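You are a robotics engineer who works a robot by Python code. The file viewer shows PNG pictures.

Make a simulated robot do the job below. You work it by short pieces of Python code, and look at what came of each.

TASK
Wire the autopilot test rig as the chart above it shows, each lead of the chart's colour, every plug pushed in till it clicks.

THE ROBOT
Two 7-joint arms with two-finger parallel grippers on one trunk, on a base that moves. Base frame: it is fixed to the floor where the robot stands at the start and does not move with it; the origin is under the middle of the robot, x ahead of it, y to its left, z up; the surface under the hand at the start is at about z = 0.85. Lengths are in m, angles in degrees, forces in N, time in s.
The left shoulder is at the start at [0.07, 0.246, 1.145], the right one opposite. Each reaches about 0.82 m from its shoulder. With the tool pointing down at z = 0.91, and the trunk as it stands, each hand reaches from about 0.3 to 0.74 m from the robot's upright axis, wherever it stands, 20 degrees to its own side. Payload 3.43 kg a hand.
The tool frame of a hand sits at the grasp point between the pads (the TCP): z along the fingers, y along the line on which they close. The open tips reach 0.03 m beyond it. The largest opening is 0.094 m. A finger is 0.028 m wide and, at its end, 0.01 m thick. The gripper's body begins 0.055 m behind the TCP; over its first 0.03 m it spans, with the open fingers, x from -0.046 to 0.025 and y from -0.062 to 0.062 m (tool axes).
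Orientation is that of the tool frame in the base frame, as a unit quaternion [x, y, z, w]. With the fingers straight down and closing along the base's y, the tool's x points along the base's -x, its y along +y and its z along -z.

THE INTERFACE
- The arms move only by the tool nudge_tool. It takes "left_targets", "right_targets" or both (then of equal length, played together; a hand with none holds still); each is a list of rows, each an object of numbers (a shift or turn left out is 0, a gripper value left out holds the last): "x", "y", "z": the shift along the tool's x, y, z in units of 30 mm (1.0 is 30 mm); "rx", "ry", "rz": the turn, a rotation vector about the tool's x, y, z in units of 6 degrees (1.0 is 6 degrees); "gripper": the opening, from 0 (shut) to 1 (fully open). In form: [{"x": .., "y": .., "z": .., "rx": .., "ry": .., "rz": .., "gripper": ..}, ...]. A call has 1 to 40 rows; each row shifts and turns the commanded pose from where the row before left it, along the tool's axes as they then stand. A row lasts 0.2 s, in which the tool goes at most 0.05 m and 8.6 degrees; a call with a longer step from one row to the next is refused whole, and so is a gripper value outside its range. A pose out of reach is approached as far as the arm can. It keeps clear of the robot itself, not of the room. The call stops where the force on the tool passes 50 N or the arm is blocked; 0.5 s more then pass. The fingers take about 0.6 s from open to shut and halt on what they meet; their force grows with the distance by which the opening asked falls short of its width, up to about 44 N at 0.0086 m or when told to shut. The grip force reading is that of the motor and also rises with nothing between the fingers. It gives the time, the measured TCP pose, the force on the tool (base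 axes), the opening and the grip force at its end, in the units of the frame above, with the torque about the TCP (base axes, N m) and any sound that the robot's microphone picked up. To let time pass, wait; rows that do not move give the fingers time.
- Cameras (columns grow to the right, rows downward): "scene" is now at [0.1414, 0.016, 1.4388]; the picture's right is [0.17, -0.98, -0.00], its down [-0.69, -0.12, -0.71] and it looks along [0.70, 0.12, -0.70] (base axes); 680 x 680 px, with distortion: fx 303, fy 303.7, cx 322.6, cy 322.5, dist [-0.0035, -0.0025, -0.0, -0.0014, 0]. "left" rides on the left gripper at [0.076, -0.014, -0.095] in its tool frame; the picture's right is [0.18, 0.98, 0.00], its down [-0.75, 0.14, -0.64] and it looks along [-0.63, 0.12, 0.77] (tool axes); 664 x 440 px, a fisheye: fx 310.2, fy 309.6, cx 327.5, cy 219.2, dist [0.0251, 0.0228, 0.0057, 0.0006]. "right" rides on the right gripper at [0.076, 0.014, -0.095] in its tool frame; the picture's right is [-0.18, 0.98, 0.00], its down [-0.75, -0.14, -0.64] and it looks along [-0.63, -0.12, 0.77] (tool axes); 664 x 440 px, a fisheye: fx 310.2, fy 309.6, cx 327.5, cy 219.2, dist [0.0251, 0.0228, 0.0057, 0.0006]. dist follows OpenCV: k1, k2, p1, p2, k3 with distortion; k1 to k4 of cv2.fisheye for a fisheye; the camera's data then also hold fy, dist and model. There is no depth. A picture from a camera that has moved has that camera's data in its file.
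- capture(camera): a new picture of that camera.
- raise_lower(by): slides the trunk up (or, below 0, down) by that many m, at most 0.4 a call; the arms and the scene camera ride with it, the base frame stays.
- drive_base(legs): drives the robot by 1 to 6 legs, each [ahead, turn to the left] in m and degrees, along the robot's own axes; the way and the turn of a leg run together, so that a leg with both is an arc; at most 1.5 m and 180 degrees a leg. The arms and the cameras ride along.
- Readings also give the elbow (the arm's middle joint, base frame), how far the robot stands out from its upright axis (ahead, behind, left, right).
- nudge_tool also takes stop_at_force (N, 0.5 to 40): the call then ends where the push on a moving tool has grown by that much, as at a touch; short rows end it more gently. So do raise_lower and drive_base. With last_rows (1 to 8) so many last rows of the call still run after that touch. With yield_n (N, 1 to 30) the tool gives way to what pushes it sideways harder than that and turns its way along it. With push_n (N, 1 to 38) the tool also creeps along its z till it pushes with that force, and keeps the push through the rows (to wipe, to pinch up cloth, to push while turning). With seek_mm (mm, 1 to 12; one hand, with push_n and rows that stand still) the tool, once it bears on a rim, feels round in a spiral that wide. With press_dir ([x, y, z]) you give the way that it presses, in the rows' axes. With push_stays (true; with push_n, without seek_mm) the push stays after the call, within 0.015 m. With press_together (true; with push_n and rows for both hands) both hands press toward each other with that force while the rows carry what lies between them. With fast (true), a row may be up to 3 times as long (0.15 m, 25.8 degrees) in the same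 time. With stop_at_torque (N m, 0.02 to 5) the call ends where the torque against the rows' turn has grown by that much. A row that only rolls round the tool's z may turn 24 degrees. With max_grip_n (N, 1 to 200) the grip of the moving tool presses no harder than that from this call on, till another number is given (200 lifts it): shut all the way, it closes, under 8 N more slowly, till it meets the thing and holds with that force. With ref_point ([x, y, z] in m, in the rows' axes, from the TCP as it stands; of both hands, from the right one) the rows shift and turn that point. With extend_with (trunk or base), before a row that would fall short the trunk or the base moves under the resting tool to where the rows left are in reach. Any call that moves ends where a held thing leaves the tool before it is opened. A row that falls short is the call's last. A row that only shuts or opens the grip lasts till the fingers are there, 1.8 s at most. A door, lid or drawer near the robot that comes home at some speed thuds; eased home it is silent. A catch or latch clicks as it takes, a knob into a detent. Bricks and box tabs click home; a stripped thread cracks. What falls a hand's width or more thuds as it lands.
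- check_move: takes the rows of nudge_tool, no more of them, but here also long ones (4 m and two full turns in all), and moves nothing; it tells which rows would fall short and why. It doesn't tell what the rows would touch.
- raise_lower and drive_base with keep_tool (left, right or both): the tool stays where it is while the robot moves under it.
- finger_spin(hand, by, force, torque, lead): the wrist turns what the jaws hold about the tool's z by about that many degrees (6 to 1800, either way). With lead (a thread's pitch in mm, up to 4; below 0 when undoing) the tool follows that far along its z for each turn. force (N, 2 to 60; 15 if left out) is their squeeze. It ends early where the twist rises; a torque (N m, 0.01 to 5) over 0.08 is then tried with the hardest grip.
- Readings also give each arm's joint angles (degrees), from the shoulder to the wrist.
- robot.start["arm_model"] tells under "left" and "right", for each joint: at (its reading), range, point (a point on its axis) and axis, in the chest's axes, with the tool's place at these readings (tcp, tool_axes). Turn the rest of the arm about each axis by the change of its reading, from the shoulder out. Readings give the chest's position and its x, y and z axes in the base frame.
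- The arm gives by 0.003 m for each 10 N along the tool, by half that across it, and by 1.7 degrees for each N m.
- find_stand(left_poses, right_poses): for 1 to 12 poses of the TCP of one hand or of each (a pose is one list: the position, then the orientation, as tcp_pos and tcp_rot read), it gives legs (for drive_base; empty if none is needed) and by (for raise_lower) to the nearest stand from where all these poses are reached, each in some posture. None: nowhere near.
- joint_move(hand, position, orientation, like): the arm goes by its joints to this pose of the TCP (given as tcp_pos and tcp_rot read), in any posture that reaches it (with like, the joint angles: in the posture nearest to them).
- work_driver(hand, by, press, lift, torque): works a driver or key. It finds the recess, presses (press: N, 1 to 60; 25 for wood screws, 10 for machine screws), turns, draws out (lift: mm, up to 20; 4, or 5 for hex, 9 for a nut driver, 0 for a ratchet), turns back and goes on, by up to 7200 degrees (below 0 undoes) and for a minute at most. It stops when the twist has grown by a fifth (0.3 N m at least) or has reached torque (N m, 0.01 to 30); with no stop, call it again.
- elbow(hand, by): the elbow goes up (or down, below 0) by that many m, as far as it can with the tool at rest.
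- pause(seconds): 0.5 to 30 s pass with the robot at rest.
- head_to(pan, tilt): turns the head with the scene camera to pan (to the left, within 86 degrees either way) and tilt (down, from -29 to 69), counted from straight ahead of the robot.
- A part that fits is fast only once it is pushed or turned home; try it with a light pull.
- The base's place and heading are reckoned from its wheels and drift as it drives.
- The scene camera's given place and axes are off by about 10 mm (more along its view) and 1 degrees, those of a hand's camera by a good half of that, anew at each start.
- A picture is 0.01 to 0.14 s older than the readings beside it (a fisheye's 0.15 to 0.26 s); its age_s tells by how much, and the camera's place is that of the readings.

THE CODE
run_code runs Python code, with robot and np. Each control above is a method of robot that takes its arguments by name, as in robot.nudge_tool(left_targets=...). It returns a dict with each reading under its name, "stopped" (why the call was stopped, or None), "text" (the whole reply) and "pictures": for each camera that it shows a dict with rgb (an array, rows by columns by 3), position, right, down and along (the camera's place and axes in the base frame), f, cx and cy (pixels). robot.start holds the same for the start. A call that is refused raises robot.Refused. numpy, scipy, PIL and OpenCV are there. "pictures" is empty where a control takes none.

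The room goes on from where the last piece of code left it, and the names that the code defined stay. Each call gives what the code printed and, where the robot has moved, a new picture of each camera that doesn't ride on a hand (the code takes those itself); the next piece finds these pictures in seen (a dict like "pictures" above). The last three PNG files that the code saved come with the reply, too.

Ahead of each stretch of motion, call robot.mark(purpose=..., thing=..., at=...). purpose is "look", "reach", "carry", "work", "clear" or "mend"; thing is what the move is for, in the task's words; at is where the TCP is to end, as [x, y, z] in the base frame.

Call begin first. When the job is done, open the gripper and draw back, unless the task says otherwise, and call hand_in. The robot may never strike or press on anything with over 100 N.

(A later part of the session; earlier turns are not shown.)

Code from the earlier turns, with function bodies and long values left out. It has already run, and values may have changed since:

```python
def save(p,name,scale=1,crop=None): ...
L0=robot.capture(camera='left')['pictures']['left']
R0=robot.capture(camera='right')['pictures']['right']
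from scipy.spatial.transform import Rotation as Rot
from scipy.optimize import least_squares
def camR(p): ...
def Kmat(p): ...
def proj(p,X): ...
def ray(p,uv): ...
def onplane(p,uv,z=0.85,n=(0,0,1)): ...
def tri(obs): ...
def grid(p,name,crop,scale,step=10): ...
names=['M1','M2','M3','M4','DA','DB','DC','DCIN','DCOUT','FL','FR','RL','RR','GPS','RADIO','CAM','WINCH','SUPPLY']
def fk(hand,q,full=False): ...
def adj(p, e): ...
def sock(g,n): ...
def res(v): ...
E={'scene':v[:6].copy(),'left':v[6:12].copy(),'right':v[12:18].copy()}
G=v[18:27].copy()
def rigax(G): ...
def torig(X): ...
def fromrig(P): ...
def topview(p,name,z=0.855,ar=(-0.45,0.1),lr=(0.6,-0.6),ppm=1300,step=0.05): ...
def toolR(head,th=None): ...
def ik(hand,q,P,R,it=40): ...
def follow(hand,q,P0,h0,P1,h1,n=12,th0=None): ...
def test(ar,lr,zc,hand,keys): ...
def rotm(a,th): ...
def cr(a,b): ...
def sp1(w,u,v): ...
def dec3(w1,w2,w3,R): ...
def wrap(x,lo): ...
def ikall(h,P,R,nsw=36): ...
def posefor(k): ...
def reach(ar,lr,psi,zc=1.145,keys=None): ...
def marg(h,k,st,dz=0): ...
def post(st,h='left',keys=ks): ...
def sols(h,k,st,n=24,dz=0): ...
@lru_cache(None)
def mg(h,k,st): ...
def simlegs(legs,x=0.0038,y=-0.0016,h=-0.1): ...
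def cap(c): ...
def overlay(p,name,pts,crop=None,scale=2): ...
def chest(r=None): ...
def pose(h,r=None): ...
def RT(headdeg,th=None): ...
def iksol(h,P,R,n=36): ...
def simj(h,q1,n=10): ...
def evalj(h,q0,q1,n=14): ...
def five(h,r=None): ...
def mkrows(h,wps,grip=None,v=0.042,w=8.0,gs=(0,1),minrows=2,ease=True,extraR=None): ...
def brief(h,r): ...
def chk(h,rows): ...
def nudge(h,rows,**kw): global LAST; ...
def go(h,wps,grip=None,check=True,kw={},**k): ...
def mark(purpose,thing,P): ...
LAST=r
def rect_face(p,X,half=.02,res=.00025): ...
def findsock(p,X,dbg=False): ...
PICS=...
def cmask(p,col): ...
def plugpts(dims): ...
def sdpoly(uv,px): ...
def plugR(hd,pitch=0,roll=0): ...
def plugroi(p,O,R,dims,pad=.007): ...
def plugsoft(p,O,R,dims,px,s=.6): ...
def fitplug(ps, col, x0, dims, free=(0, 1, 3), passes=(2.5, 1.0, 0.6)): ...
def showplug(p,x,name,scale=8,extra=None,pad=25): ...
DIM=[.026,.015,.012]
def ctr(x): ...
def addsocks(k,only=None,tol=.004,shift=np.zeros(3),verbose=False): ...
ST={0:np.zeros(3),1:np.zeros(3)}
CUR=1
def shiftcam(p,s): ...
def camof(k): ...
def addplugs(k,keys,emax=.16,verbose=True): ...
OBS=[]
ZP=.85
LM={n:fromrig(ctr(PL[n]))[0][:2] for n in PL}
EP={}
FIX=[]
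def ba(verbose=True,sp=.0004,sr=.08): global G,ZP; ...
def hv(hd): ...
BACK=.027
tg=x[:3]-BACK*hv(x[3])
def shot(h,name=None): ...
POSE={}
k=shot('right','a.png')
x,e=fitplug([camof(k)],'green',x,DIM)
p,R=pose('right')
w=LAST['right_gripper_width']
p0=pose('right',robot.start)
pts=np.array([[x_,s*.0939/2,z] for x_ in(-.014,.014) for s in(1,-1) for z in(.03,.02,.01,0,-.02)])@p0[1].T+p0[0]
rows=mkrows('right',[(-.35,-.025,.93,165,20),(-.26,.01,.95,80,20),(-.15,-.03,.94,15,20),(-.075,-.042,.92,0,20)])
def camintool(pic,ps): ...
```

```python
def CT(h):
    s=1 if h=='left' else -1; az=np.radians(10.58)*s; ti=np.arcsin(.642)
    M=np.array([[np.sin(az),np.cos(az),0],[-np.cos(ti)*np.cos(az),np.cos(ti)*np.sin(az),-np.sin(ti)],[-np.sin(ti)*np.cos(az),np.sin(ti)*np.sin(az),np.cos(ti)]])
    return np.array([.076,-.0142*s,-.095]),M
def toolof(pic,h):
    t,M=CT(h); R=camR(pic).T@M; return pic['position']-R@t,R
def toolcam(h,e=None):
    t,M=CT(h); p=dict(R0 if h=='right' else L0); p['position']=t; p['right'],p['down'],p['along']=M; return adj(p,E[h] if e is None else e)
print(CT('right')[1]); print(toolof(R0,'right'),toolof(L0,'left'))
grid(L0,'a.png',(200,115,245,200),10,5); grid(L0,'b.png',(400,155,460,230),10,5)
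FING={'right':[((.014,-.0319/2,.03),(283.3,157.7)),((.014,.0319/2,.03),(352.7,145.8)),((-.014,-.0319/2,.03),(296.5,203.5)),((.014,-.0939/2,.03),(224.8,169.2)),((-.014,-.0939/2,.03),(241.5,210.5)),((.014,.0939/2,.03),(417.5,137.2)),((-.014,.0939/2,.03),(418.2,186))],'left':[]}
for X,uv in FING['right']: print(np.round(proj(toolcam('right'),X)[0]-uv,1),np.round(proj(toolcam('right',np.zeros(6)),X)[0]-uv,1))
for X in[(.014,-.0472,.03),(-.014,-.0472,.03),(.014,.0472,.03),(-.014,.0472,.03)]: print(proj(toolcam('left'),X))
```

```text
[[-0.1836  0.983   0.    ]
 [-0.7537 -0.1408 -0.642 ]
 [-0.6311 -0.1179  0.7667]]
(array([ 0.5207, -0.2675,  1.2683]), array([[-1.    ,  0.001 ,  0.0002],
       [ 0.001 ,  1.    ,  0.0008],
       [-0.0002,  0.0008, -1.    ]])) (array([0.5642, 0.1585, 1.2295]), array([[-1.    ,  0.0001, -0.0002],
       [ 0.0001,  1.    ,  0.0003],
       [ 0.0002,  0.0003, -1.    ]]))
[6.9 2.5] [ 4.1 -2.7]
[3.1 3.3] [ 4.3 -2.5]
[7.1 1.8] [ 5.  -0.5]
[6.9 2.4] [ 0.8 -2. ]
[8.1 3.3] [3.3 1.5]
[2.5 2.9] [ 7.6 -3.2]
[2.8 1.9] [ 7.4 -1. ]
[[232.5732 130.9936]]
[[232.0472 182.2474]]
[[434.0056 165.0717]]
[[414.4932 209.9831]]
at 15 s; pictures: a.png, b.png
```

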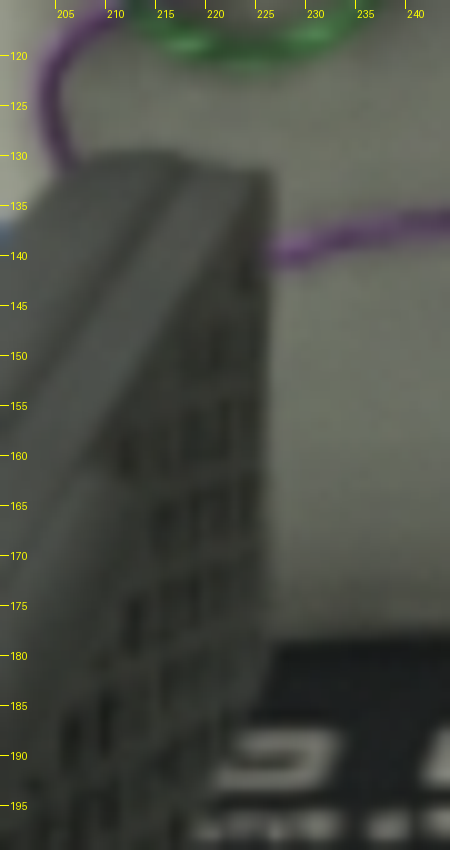

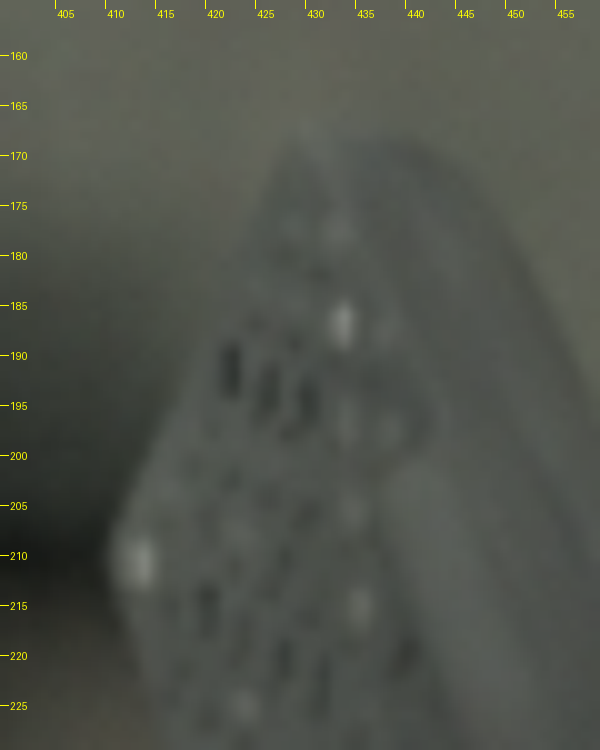

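```python
FING['left']=[((.014,-.0472,.03),(226.7,131.5)),((-.014,-.0472,.03),(225.7,179.5)),((.014,.0472,.03),(429.3,167.5)),((-.014,.0472,.03),(410,209.5))]
addplugs('R8',['G1','G2'])
def ba(verbose=True,sp=.001,sr=.12,show=14):
    global G,ZP
    pics=[k for k in PICS if any(o[0]==k for o in OBS)]; lms=sorted({o[2] for o in OBS if o[1]=='p'}); sts=[s for s in ST if s!=CUR]; cams=['scene','left','right']
    v0=np.concatenate([E[c] for c in cams]+[G,[ZP]]+[ST[s] for s in sts]+[LM[n] for n in lms]+[EP.get(k,np.zeros(6)) for k in pics])
    i1=28+3*len(sts); i2=i1+2*len(lms); by={k:[o for o in OBS if o[0]==k] for k in pics}; li={n:j for j,n in enumerate(lms)}
    def rs(v):
        g=v[18:27]; r=[]; S={n:sock(g,n) for n in names}
        for j,k in enumerate(pics):
            pic,cam,st=PICS[k]; c=cams.index(cam); ep=v[i2+6*j:i2+6*j+6]; p=adj(pic,v[6*c:6*c+6]+ep)
            if st!=CUR: s=sts.index(st); p=shiftcam(p,v[28+3*s:31+3*s])
            X=[S[o[2]] if o[1]=='s' else np.r_[v[i1+2*li[o[2]]:i1+2*li[o[2]]+2],v[27]] for o in by[k]]
            d=((proj(p,X)-[o[3] for o in by[k]])/np.array([o[4] for o in by[k]])[:,None]).ravel()
            r.append(np.sign(d)*np.sqrt(2*4*(np.sqrt(1+d*d/4)-1))); r.append(ep/np.r_[[sp]*3,[np.radians(sr)]*3])
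        r+=[v[0:3]/[.006,.006,.01],v[3:6]/np.radians(.7)]
        for i in(1,2):
            r+=[v[6*i:6*i+3]/[.003,.003,.007],v[6*i+3:6*i+6]/np.radians(.4)]
            X=np.array([f[0] for f in FING[cams[i]]]); X[:,1]+=np.sign(X[:,1])*.0008
            r.append(((proj(toolcam(cams[i],v[6*i:6*i+6]),X)-[f[1] for f in FING[cams[i]]])/[.7,2.0]).ravel())
        for s in range(len(sts)): r.append(v[28+3*s:31+3*s]/[.01,.01,.02])
        for f in FIX: r.append(np.atleast_1d(f(g,v[27])))
        return np.concatenate(r)
    so=least_squares(rs,v0,x_scale=.003,max_nfev=10); v=so.x
    sd=np.sqrt(np.diag(np.linalg.inv(so.jac.T@so.jac)))
    for i,c in enumerate(cams): E[c]=v[6*i:6*i+6].copy()
    G=v[18:27].copy(); ZP=v[27]
    for j,s in enumerate(sts): ST[s]=v[28+3*j:31+3*j].copy()
    for n,j in li.items(): LM[n]=v[i1+2*j:i1+2*j+2].copy()
    for j,k in enumerate(pics): EP[k]=v[i2+6*j:i2+6*j+6].copy()
    if verbose:
        print('rms',np.sqrt(np.mean(so.fun**2)),len(OBS))
        for i,c in enumerate(cams): print(c,np.round(E[c][:3]*1000,1),np.round(np.degrees(E[c][3:]),2),'sd',np.round(sd[6*i:6*i+3]*1000,1),np.round(np.degrees(sd[6*i+3:6*i+6]),2))
        print('G',np.round(G,5),'yaw',np.degrees(G[3]),'ZP',ZP); print('sd',np.round(sd[18:28]*1000,2)); print(ST)
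        for k in pics[-show:]: print(k,np.round(EP[k][:3]*1000,1),np.round(np.degrees(EP[k][3:]),2))
ba()
for h in FING:
    print([np.round(proj(toolcam(h),np.array(X)+[0,np.sign(X[1])*.0008,0])[0]-uv,1).tolist() for X,uv in FING[h]])
```

```text
R8 G1 [ 2.3 -2.3] 179 0.08 | R8 G2 [ 1.4 -3.5] 178 0.11 | 
rms 0.4722628469174568 173
scene [ 4.2 -3.1  9.8] [-0.86 -0.25 -0.25] sd [1.5 2.  1.2] [0.16 0.14 0.12]
left [ 1.6  0.2 -0.5] [-0.33 -0.17 -0.54] sd [0.4 0.6 0.5] [0.14 0.12 0.12]
right [ 1.7  0.6 -7.6] [ 0.07  0.24 -0.23] sd [0.3 0.4 0.5] [0.09 0.11 0.1 ]
G [0.799  0.1085 0.8914 0.2298 0.042  0.0355 0.0001 1.0276 0.0842] yaw 13.169375285216294 ZP 0.853025038332861
sd [0.84 0.78 1.   2.15 0.09 0.31 0.16 0.82 0.17 0.98]
{0: array([-0.0018,  0.0014,  0.006 ]), 1: array([0., 0., 0.])}
s0 [ 0.1  0.1 -0.6] [-0.01  0.04  0.05]
L0 [ 0.  -0.2  0.4] [-0.04 -0.05 -0.03]
R0 [0.3 0.1 0.3] [-0.05  0.05 -0.01]
s1 [-0.  -0.2  0.7] [-0.01 -0.05 -0.06]
L1 [ 0.2 -1.  -0.4] [ 0.05  0.03 -0.  ]
R1 [-0.7  0.2 -0.8] [ 0.05  0.16 -0.12]
R2 [-0.9 -1.8 -0.7] [ 0.09 -0.15  0.05]
R3 [-1.1  0.7 -0.2] [-0.05 -0.18  0.09]
R8 [-0.5  0.8 -0.2] [-0.03 -0.02 -0.01]
[[-0.1, -0.2], [-0.2, 0.3], [0.3, -0.4], [-0.1, -0.4], [1.3, 0.9], [-0.2, 0.2], [0.0, -0.2]]
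[[-0.3, -0.4], [0.3, 2.3], [0.1, -1.0], [-0.1, 1.5]]
at 15 s; pictures: none, as the robot has not moved
```

```python
CAMP={}; LOG=[]
def rpose(h,r=None):
    r=r or LAST; return np.array(r[h+'_tcp_pos'],float),Rot.from_quat(r[h+'_tcp_rot']).as_matrix()
def pose(h,r=None):
    if h not in CAMP: CAMP[h]=cap(h)
    return toolof(CAMP[h],h)
def nudge(h,rows,**kw):
    global LAST
    p,R=pose(h); p0=p.copy(); rp0=rpose(h)[0]
    for w in rows:
        p=p+R@np.array([w.get(k,0) for k in 'xyz'])*.03; R=R@Rot.from_rotvec(np.radians(6)*np.array([w.get(k,0) for k in('rx','ry','rz')])).as_matrix()
    r=robot.nudge_tool(**{h+'_targets':rows},**kw); LAST=r; CAMP.clear()
    p1,R1_=pose(h); a,l=rigax(G); M=np.array([a,l,[0,0,1]])
    LOG.append((h,p-p0,p1-p0,rpose(h)[0]-rp0))
    print('   cam-cmd',np.round(M@(p1-p)*1000,1),np.round(np.degrees(M@Rot.from_matrix(R1_@R.T).as_rotvec()),2),'read-cam',np.round(M@(rpose(h)[0]-p1)*1000,1))
    return r
def shot(h,name=None):
    k='%s%d'%(h[0].upper(),len(PICS)); CAMP[h]=cap(h); PICS[k]=(CAMP[h],h,CUR)
    if name: save(PICS[k][0],name,2)
    return k
x,e=fitplug([camof('R8')],'green',[-.39,-.033,ZP,178],DIM); print(x,e,five('right'))
tg=x[:3]-BACK*hv(x[3]); f=five('right')
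rows=mkrows('right',[(tg[0],tg[1],f[2]-.004,x[3],20),(tg[0],tg[1],f[2]-.014,x[3],20)],v=.0015,w=1,ease=False)
r=nudge('right',rows,stop_at_force=2.5); brief('right',r)
```

```text
[ -0.3914  -0.0344   0.853  178.2991   0.026    0.015    0.012    0.       0.    ] 0.07266350168397358 [ -0.3642  -0.0361   0.8901 179.6324  20.1502]
   cam-cmd [2.1 2.1 8.1] [-0.02  0.11  0.17] read-cam [-0.1 -0.8 -0.4]
right t=16.7 stop: stopped in row 7 (right hand): the force on the tool changed by as much as was asked; the commanded pose now lies on the row's line, as far along as the tool got | pose [ -0.3623  -0.033    0.8842 178.4727  20.1062] F [0.0, 0.3, 0.5] w 0.0319 g 0.0 q [ 123  -15   32  114  -10  -34 -124] elb [-0.33 -0.17  1.37]
   >> right joints allow a turn about the tool's z of: [20.0, -100.0]
   >> stopped in row 7 (right hand): the force on the tool changed by as much as was asked; the commanded pose now lies on the row's line, as far along as the tool got
at 17 s; pictures: scene
```

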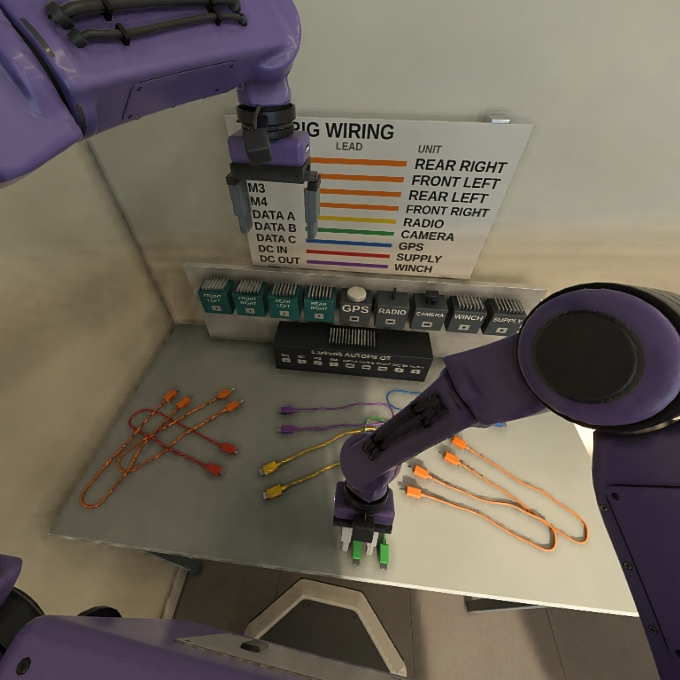

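```python
k=shot('right'); print(k); grid(PICS[k][0],'a.png',(220,80,450,230),6,10)
for kk in('R8',k):
    for l in(-.034,-.082):
        x,e=fitplug([camof(kk)],'green',[-.39,l,ZP,178],DIM); print(kk,x[:4],e)
print(LAST['right_wrist_force'],LAST['right_moment'])
p,R=pose('right'); print(torig(p+R@[.014,0,.03]))
```

```text
R9
R8 [ -0.3914  -0.0344   0.853  178.2991] 0.07266350168375729
R8 [ -0.3922  -0.0825   0.853  177.8927] 0.13383097724678522
R9 [ -0.3962  -0.0316   0.853  178.6278] 0.1044163219885103
R9 [ -0.3972  -0.0817   0.853  177.4234] 0.10687054445288485
[0.0, 0.3, 0.5] [-0.02, 0.05, -0.01]
[[-0.3595 -0.0331  0.8512]]
at 17 s; pictures: a.png
```

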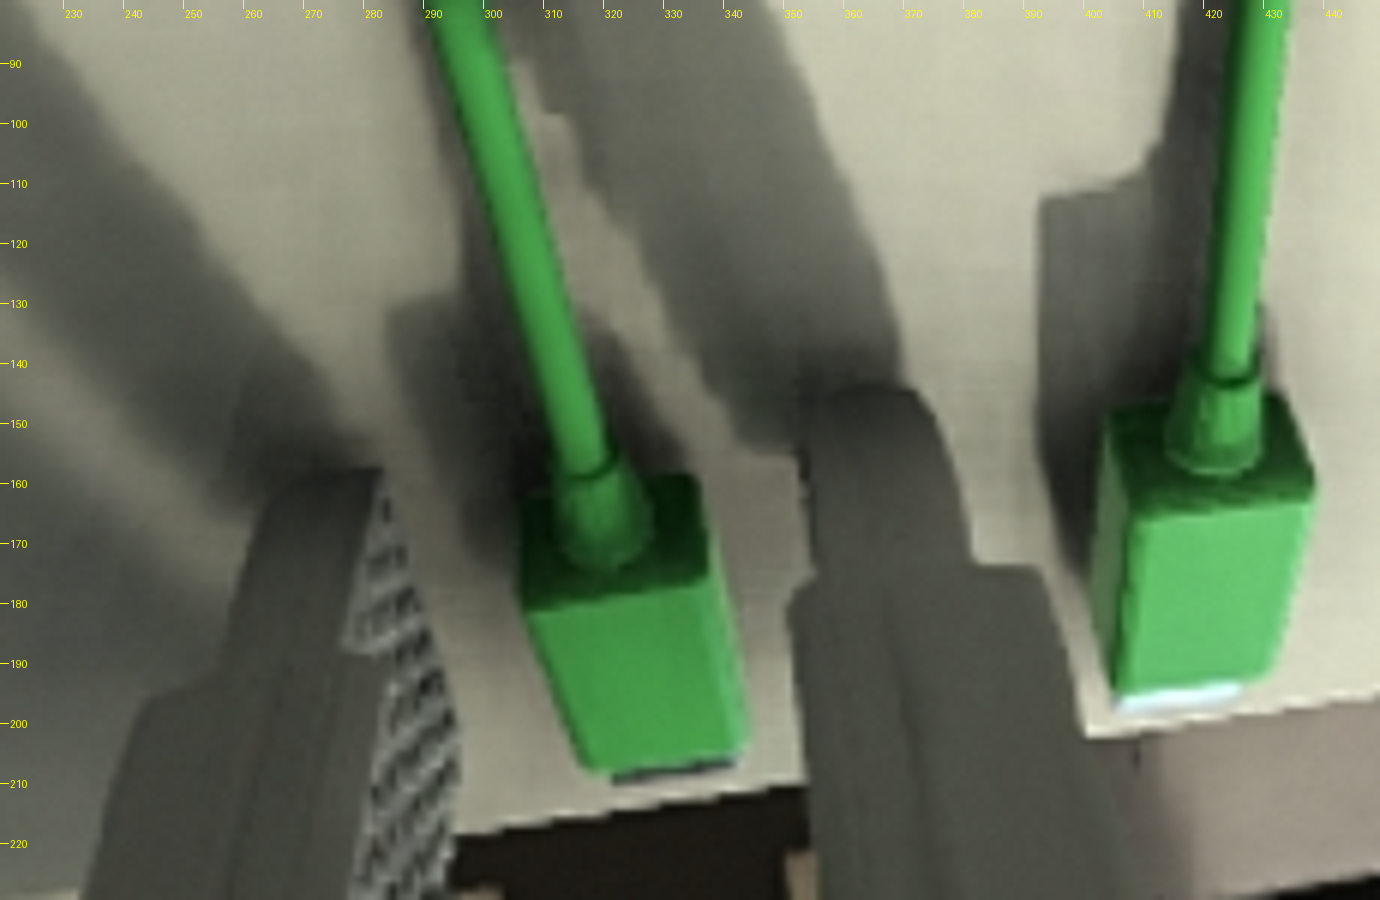

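```python
for kk in('R2','R3','R8','R9'): print(kk,PICS[kk][0]['age_s'],PICS[kk][0]['position'])
r=robot.pause(seconds=0.5); LAST=r; CAMP.clear(); brief('right',r); print(r['right_tcp_pos'],r['chest position'],r['robot x, y, heading'])
k=shot('right'); print(PICS[k][0]['age_s'],PICS[k][0]['position'])
for l in(-.034,-.082):
    x,e=fitplug([camof(k)],'green',[-.39,l,ZP,178],DIM); print(k,x[:4],e)
c,C=chest(); print('fk',torig(C@fk('right',r['right_joint angles'])[0]+c))
```

```text
R2 0.235 [ 0.5836 -0.2034  1.1635]
R3 0.246 [0.5677 0.0054 1.038 ]
R8 0.249 [ 0.5572 -0.0003  0.9531]
R9 0.247 [0.5585 0.0009 0.9473]
right t=17.2 stop: None | pose [ -0.3629  -0.0332   0.8842 178.4566  20.0994] F [-0.3, -0.4, 0.4] w 0.0319 g 0.1 q [ 123  -15   32  114  -10  -33 -124] elb [-0.33 -0.17  1.37]
[0.4535, -0.0078, 0.8825] [0.1798, -0.0214, 1.2411] [0.1801, -0.0236, 9.2]
0.225 [0.558  0.0006 0.9473]
R10 [ -0.3966  -0.0318   0.853  178.7883] 0.11500538966777442
R10 [ -0.3976  -0.0819   0.853  177.3743] 0.10568171374954999
fk [[-0.3624 -0.0324  0.8833]]
at 17 s; pictures: scene
```

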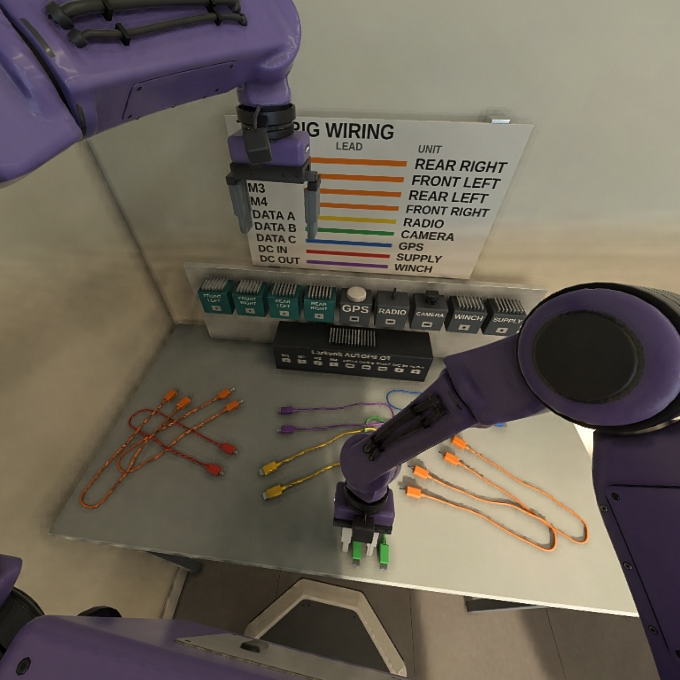

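```python
p,R=pose('right'); zt=(p+R@[.014,0,.03])[2]-.0003; print(zt,five('right'))
for H in(.010,.011,.012):
  for l in(-.034,-.082):
    x,e=fitplug([camof(k)],'green',[-.39,l,zt+H/2,178],[.025,.015,H],free=(0,1,3,4,5)); print(H,x[:7],e)
x,e=fitplug([camof(k)],'green',[-.39,-.082,zt+.0055,178],[.025,.015,.011],free=(0,1,3,4,5,6)); print(x,e); showplug(camof(k),x,'a.png',10,pad=20)
x,e=fitplug([camof(k)],'green',[-.39,-.034,zt+.0055,178],[.025,.015,.011],free=(0,1,3,4,5)); print(x,e); showplug(camof(k),x,'b.png',10,pad=20)
```

```text
0.850912141554066 [ -0.3629  -0.0332   0.8842 178.4566  20.0994]
0.01 [ -0.3947  -0.0321   0.8559 177.9901   0.0288   0.0151   0.01  ] 0.08412007176443007
0.01 [ -0.3948  -0.0812   0.8559 178.1232   0.0272   0.0147   0.01  ] 0.10127292223752762
0.011 [ -0.3932  -0.0324   0.8564 178.1926   0.0276   0.0149   0.011 ] 0.0849291001532111
0.011 [ -0.3933  -0.081    0.8564 177.6845   0.026    0.0145   0.011 ] 0.09842272852116868
0.012 [ -0.3917  -0.0326   0.8569 178.4253   0.0265   0.0147   0.012 ] 0.09163395996130642
0.012 [ -0.3917  -0.0807   0.8569 177.1916   0.0248   0.0142   0.012 ] 0.10378994991152203
[ -0.3934  -0.081    0.8564 177.7273   0.0261   0.0145   0.0109   0.       0.    ] 0.09868914051421707
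[ -0.3932  -0.0324   0.8564 178.1926   0.0276   0.0149   0.011    0.       0.    ] 0.0849291001532111
at 17 s; pictures: a.png, b.png
```

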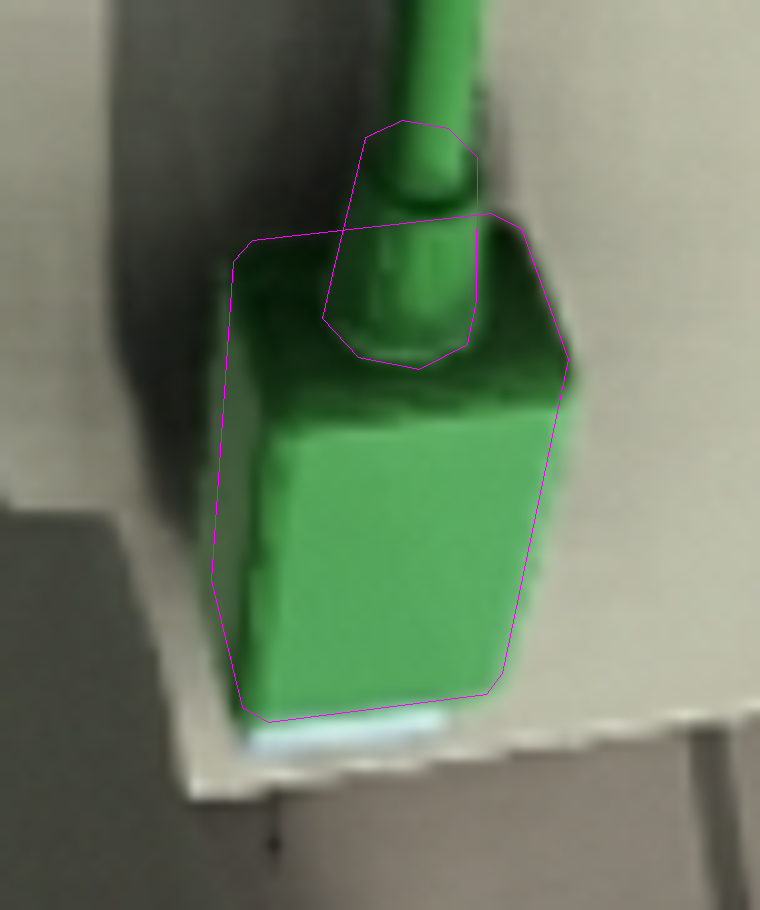

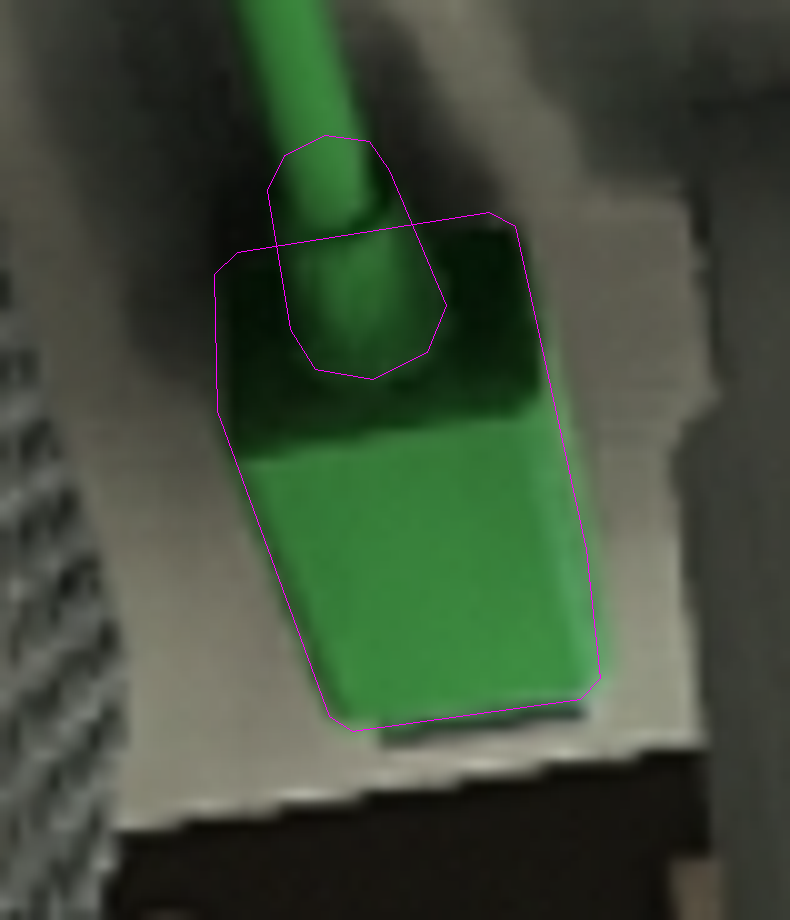

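```python
DIM=[.026,.015,.011]
def relrow(h,d,grip=None):
    p,R=pose(h); a,l=rigax(G); w=R.T@(d[0]*a+d[1]*l+d[2]*np.array([0,0,1.]))/.03
    row=dict(zip('xyz',[float(t) for t in w]))
    if grip is not None: row['gripper']=grip
    return row
r=nudge('right',[relrow('right',(-.002,.0005,.0006),.22),{'gripper':0.0}]); brief('right',r)
k=shot('right'); grid(PICS[k][0],'a.png',(240,100,420,250),7,10)
```

```text
cam-cmd [ 0.3 -0.7 -1.1] [ 0.04 -0.07 -0.05] read-cam [-0.3  0.5 -0.4]
right t=17.8 stop: None | pose [ -0.3646  -0.0334   0.8837 178.4032  20.0343] F [0.3, 0.1, 0.1] w 0.0148 g 44.0 q [ 123  -15   32  114  -10  -33 -123] elb [-0.33 -0.16  1.37]
   >> right joints allow a turn about the tool's z of: [20.0, -100.0]
at 18 s; pictures: scene, a.png
```

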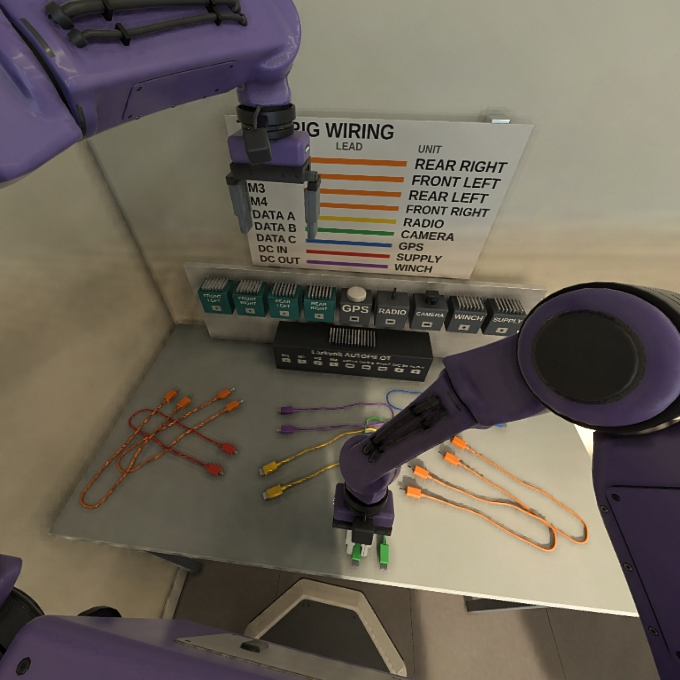

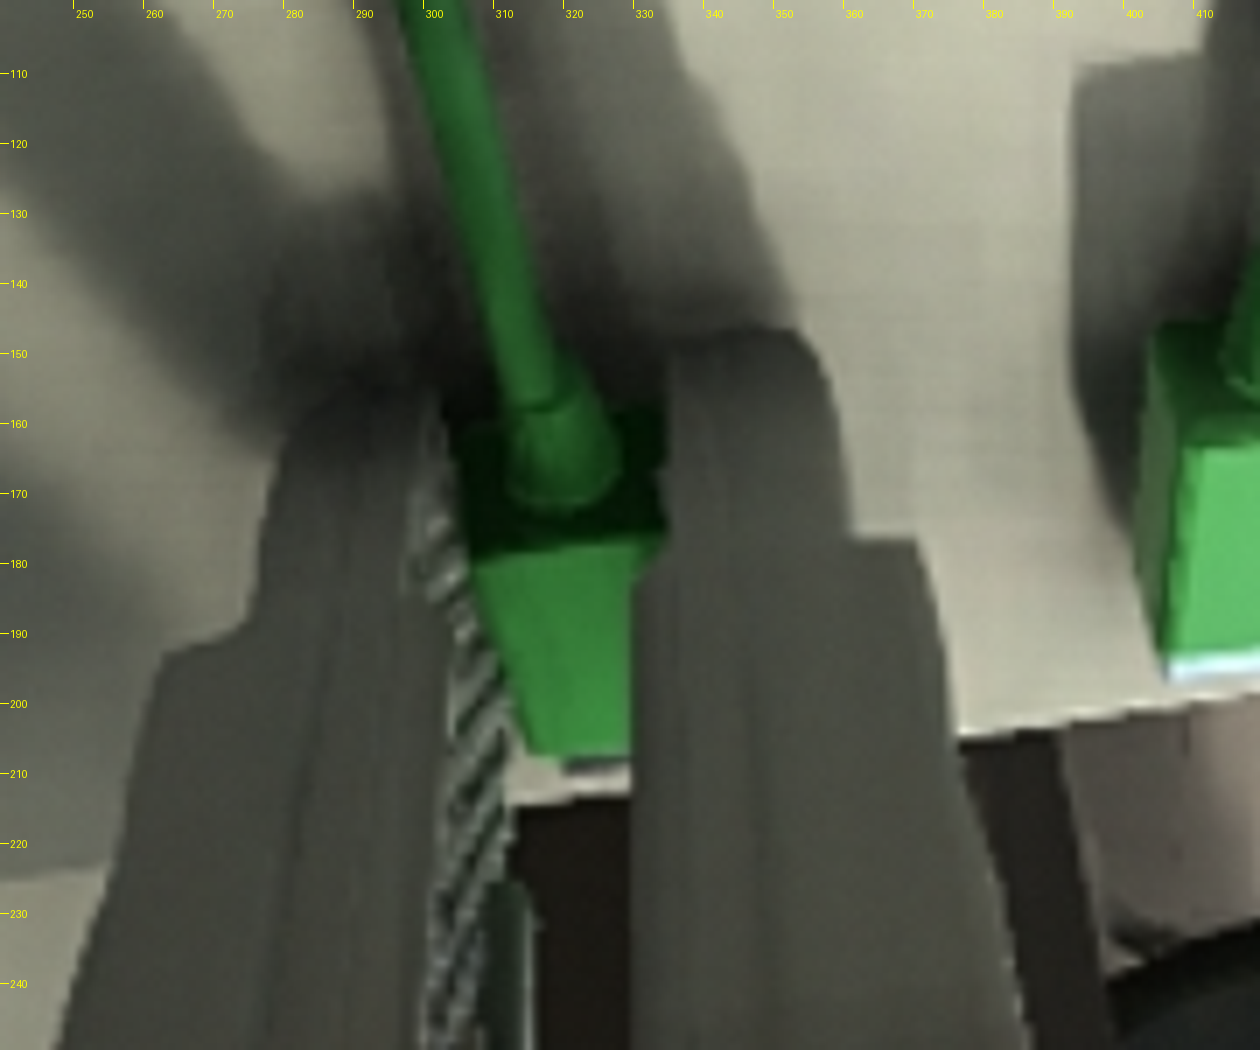

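```python
KG=k
mark('carry','green lead plug to DATA B',[-.028,-.042,.921])
r=go('right',[(-.355,-.027,.925,168,20),(-.28,0.0,.95,90,20),(-.16,-.03,.945,20,20),(-.068,-.042,.923,0,20)])
k=shot('right','a.png'); print(k)
```

```text
cam-cmd [-1.6 -1.3  2.8] [ 0.24 -0.58 -0.05] read-cam [ 1.2  0.8 -1.8]
right t=24.4 stop: None | pose [-0.0696 -0.0433  0.9258 -0.0517 20.5835] F [1.0, -0.6, -0.5] w 0.0147 g 44.3 q [115  -6  32  84 -62 -37  83] elb [-0.31 -0.21  1.34]
   >> right joints allow a turn about the tool's z of: [100.0, -260.0]
R12
at 25 s; pictures: scene, a.png
```

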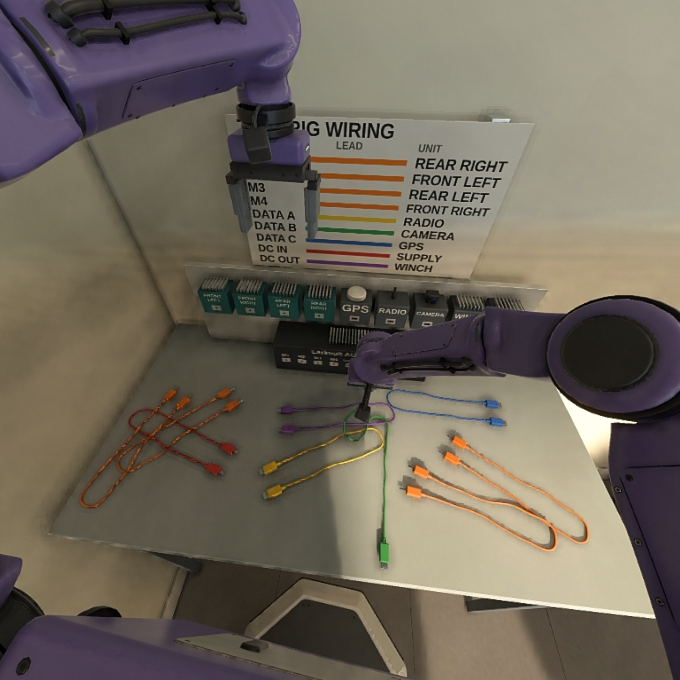

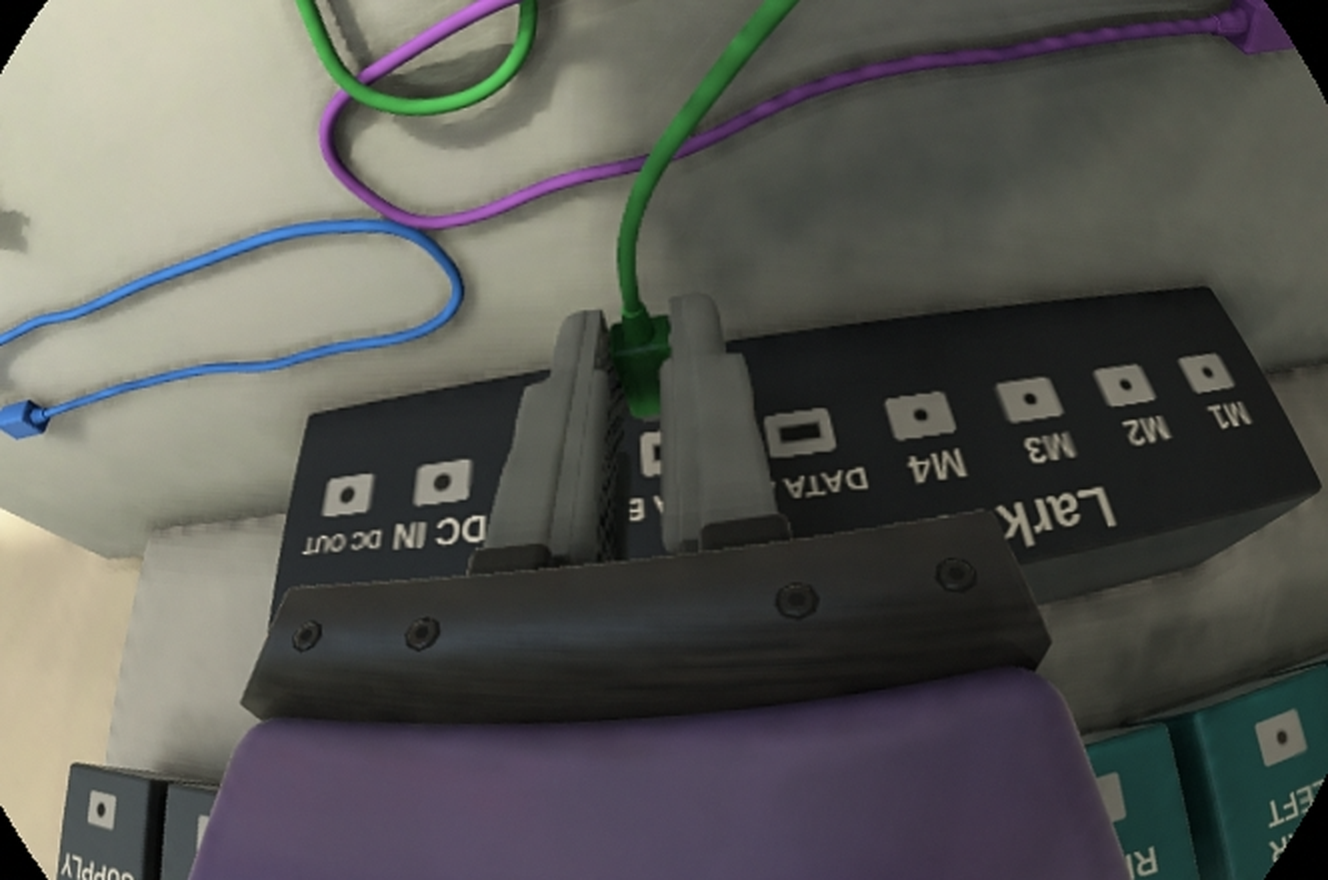

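```python
k=shot('right'); addsocks(k,verbose=True)
addplugs('R10',['G1','G2'],verbose=True) if False else None
FIX.append(lambda g,zp:(zp-.8555)/.0008)
ba(show=4)
```

```text
R13 M1 [-2.9  2.4 21.7 16. ]
R13 M2 [-2.6  2.3 21.8 16. ]
R13 M3 [-2.3  2.3 21.7 16. ]
R13 M4 [-2.4  2.3 21.8 16.1]
R13 DA [-2.2  2.2 21.6 15.9]
R13 DCIN [-2.8  2.2 21.8 16.2]
R13 DCOUT [-3.   2.1 21.9 16.1]
R13 RL [-2.2  2.3 22.1 16.2]
R13 SUPPLY [-4.8  3.1 22.4 16.3]
rms 0.4836417542457878 182
scene [ 4.4 -3.3 10.4] [-0.84 -0.21 -0.22] sd [1.5 1.9 1.1] [0.16 0.14 0.12]
left [ 1.6  0.2 -0.6] [-0.34 -0.21 -0.51] sd [0.4 0.6 0.5] [0.14 0.12 0.12]
right [ 1.8  0.8 -7.7] [ 0.1   0.24 -0.22] sd [0.3 0.4 0.4] [0.08 0.1  0.09]
G [0.7987 0.1075 0.8931 0.2287 0.0419 0.0354 0.0001 1.029  0.0839] yaw 13.103278559167025 ZP 0.8547673382995818
sd [0.67 0.64 0.64 2.02 0.08 0.26 0.15 0.56 0.13 0.59]
{0: array([-0.0013,  0.0011,  0.0055]), 1: array([0., 0., 0.])}
R2 [-1.  -1.3 -0.8] [ 0.05 -0.2   0.05]
R3 [-0.9  1.3 -0.6] [-0.07 -0.19  0.08]
R8 [-0.2  1.5 -0.3] [-0.06 -0.   -0.  ]
R13 [ 1.1 -0.7  0.6] [ 0.1   0.13 -0.03]
at 25 s; pictures: none, as the robot has not moved
```

```python
FIX.append(lambda g,zp:np.array([(g[4]-.042)/.00003,(g[8]-.084)/.00005,g[6]/.0001]))
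ba(verbose=False); print(G)
def sockobs(p,only=None):
    out={}
    for n in (only or names):
        f=findsock(p,sock(G,n))
        if f and abs(f['w']-.022)<.0012 and abs(f['h']-.016)<.001 and .97<f['fill']<1.05: out[n]=f
    return out
def pnp(pic,h,verbose=True):
    ep=np.zeros(6)
    for it in range(2):
        ob=sockobs(adj(pic,E[h]+ep)); X=np.array([sock(G,n) for n in ob]); U=np.array([f['uv'] for f in ob.values()])
        if len(ob)==0: print('no sockets'); return None
        so=least_squares(lambda e:np.r_[((proj(adj(pic,E[h]+e),X)-U)/.3).ravel(),e[:3]/.002,e[3:]/np.radians(.2)],ep,x_scale=.002,loss='soft_l1',f_scale=2); ep=so.x
    pc=adj(pic,E[h]+ep); tc=toolcam(h); R=camR(pc).T@camR(tc); p=pc['position']-R@tc['position']
    if verbose: print('pnp',list(ob),'res %.2f'%np.abs(so.fun[:-6]*.3).max(),'corr',np.round(ep[:3]*1000,1),np.round(np.degrees(ep[3:]),2))
    return p,R,pc
def RM(): a,l=rigax(G); return np.array([a,l,[0,0,1]])
LV=toolR(0).T   # level axes (ahead,left,up) in tool frame, as columns
def edge_ahead(h,uv,down):
    tc=toolcam(h); r_=LV.T@ray(tc,uv)[0]; o=LV.T@tc['position']; return o+r_*((-down-o[2])/r_[2])
print('front top',edge_ahead('right',(322,207.7),.0275-.0055),'rear top',edge_ahead('right',(320,177.5),.0275-.0055),'blade',edge_ahead('right',(325,210),.0275-.00225))
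print('blade in R3',torig(onplane(camof('R3'),[(321.5,114.8),(336.5,112.5)],ZP+.00225)),torig(onplane(camof('R3'),[(317.2,109.8),(338,106.3)],ZP+.0055)))
p,R,pc=pnp(PICS[k][0],'right'); PIN=LV@[.028,0,-.0275]
print('plug front',torig(p+R@PIN),'socket',torig(sock(G,'DB')),np.degrees(Rot.from_matrix(RM()@R@LV).as_rotvec()))
im,_,_=rect_face(pc,sock(G,'DA')); im2,_,_=rect_face(pc,sock(G,'DCIN')); im3,_,_=rect_face(pc,sock(G,'M4')); save(np.hstack([im,im2,im3]),'a.png',3)
grid(PICS[k][0],'b.png',(260,130,400,260),7,10)
```

```text
[0.7989 0.1077 0.8928 0.2286 0.042  0.0353 0.     1.0289 0.084 ]
front top [ 0.0294 -0.0043 -0.022 ] rear top [ 0.0034 -0.0004 -0.022 ] blade [ 0.0373 -0.0038 -0.0253]
blade in R3 [[-0.3992 -0.0296  0.8568]
 [-0.3995 -0.0413  0.8568]] [[-0.3909 -0.0277  0.86  ]
 [-0.3909 -0.0434  0.86  ]]
pnp ['M1', 'M2', 'M3', 'M4', 'DA', 'DCIN', 'DCOUT', 'RL', 'SUPPLY'] res 0.22 corr [ 1.1 -0.7  0.7] [ 0.12  0.13 -0.03]
plug front [[-0.0406 -0.041   0.8973]] socket [[ 0.     -0.042   0.8928]] [ 0.2946 -0.4773  0.174 ]
at 25 s; pictures: a.png, b.png
```

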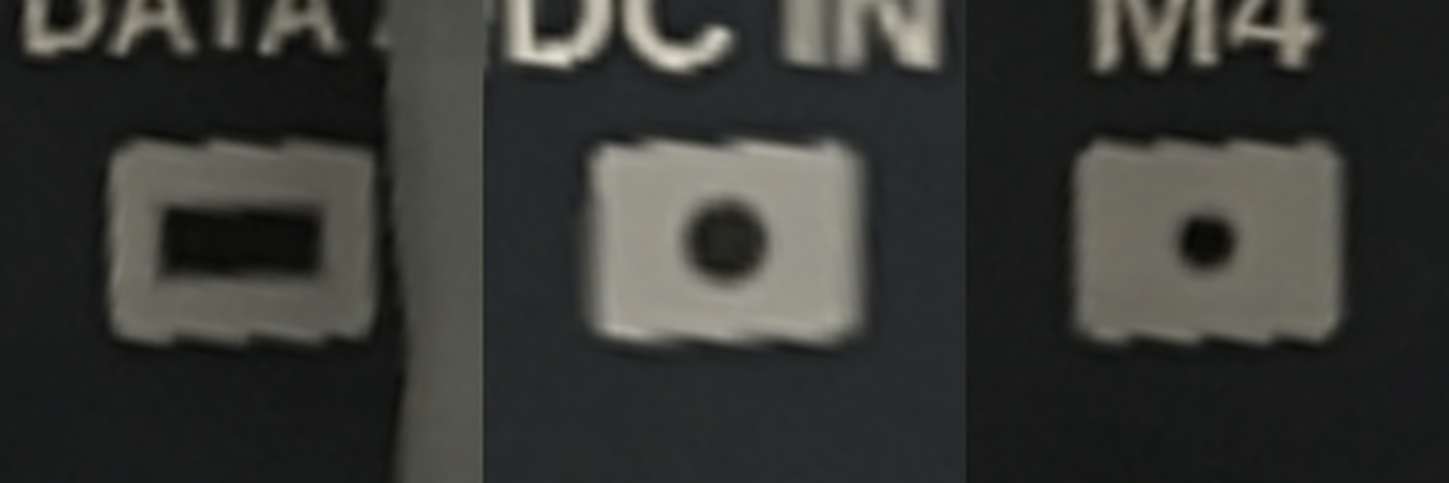

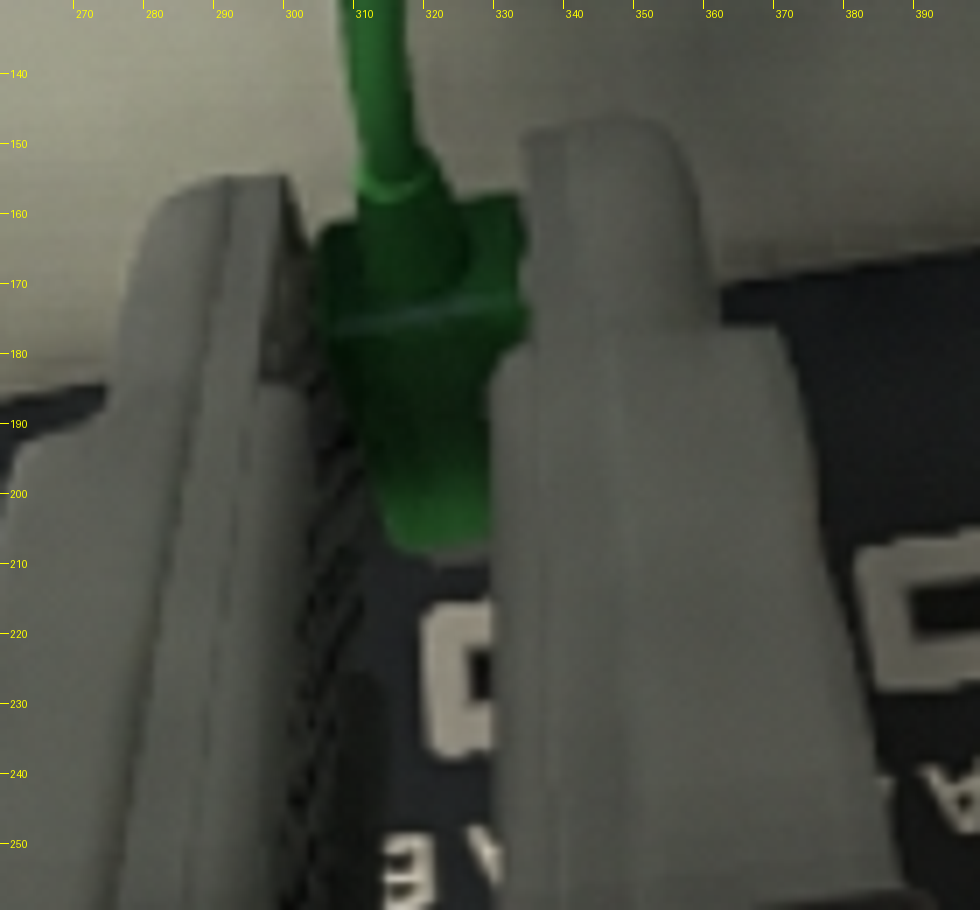

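```python
def relpath(p,R,targets,ns):
    rows=[]
    for (P,RR),n in zip(targets,ns):
        p0,R0_=p,R; rv=Rot.from_matrix(RR@R0_.T).as_rotvec()
        ss=n if hasattr(n,'__len__') else np.arange(1,n+1)/n
        for s in ss:
            Pk=p0+(P-p0)*s; Rk=Rot.from_rotvec(rv*s).as_matrix()@R0_
            rows.append(dict(zip(('x','y','z','rx','ry','rz'),[float(t) for t in np.r_[R.T@(Pk-p)/.03,np.degrees(Rot.from_matrix(R.T@Rk).as_rotvec())/6]]))); p,R=Pk,Rk
    return rows
def inspose(n,gap,off=(0,0)):
    a,l=rigax(G); R=RT(0); return sock(G,n)-a*gap+l*off[0]+np.array([0,0,off[1]])-R@PIN,R
def status(h,n,name=None):
    k=shot(h,name); o=pnp(PICS[k][0],h)
    if o is None: return None
    p,R,pc=o; d=torig(p+R@PIN)[0]-torig(sock(G,n))[0]; tip=torig(p+R@(PIN+LV@[.009,0,0]))[0]-torig(sock(G,n))[0]
    print(k,'plug front - socket mm',np.round(d*1000,2),'tip',np.round(tip[1:]*1000,2),'rot',np.round(np.degrees(Rot.from_matrix(RM()@R@LV).as_rotvec()),2)); return p,R,d,k
PIN=LV@[.029,0,-.0275]
mark('carry','green lead plug to DATA B',[-.029,-.042,.920])
r=nudge('right',relpath(p,R,[inspose('DB',.013)],[[.35,.7,.92,1]])+[{'x':0.}]); brief('right',r)
p,R,d,k=status('right','DB'); grid(PICS[k][0],'b.png',(260,130,400,260),7,10)
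```

```text
cam-cmd [ 1.   1.7 -2.2] [-0.18  0.2   0.08] read-cam [ 1.9 -0.8  0.2]
right t=25.9 stop: None | pose [-0.0414 -0.0418  0.9193 -0.0597 19.9053] F [-0.8, 0.5, -0.2] w 0.0147 g 43.8 q [110  -5  34  75 -58 -41  76] elb [-0.3  -0.21  1.31]
   >> right joints allow a turn about the tool's z of: [120.0, -250.0]
pnp ['M1', 'M2', 'M3', 'M4', 'DA', 'DCIN', 'DCOUT', 'RR', 'WINCH', 'SUPPLY'] res 0.65 corr [-0.2  0.3 -1.5] [ 0.21  0.1  -0.17]
R14 plug front - socket mm [-13.88   0.37  -0.55] tip [ 0.39 -0.6 ] rot [-0.29  0.3   0.13]
at 26 s; pictures: scene, b.png
```

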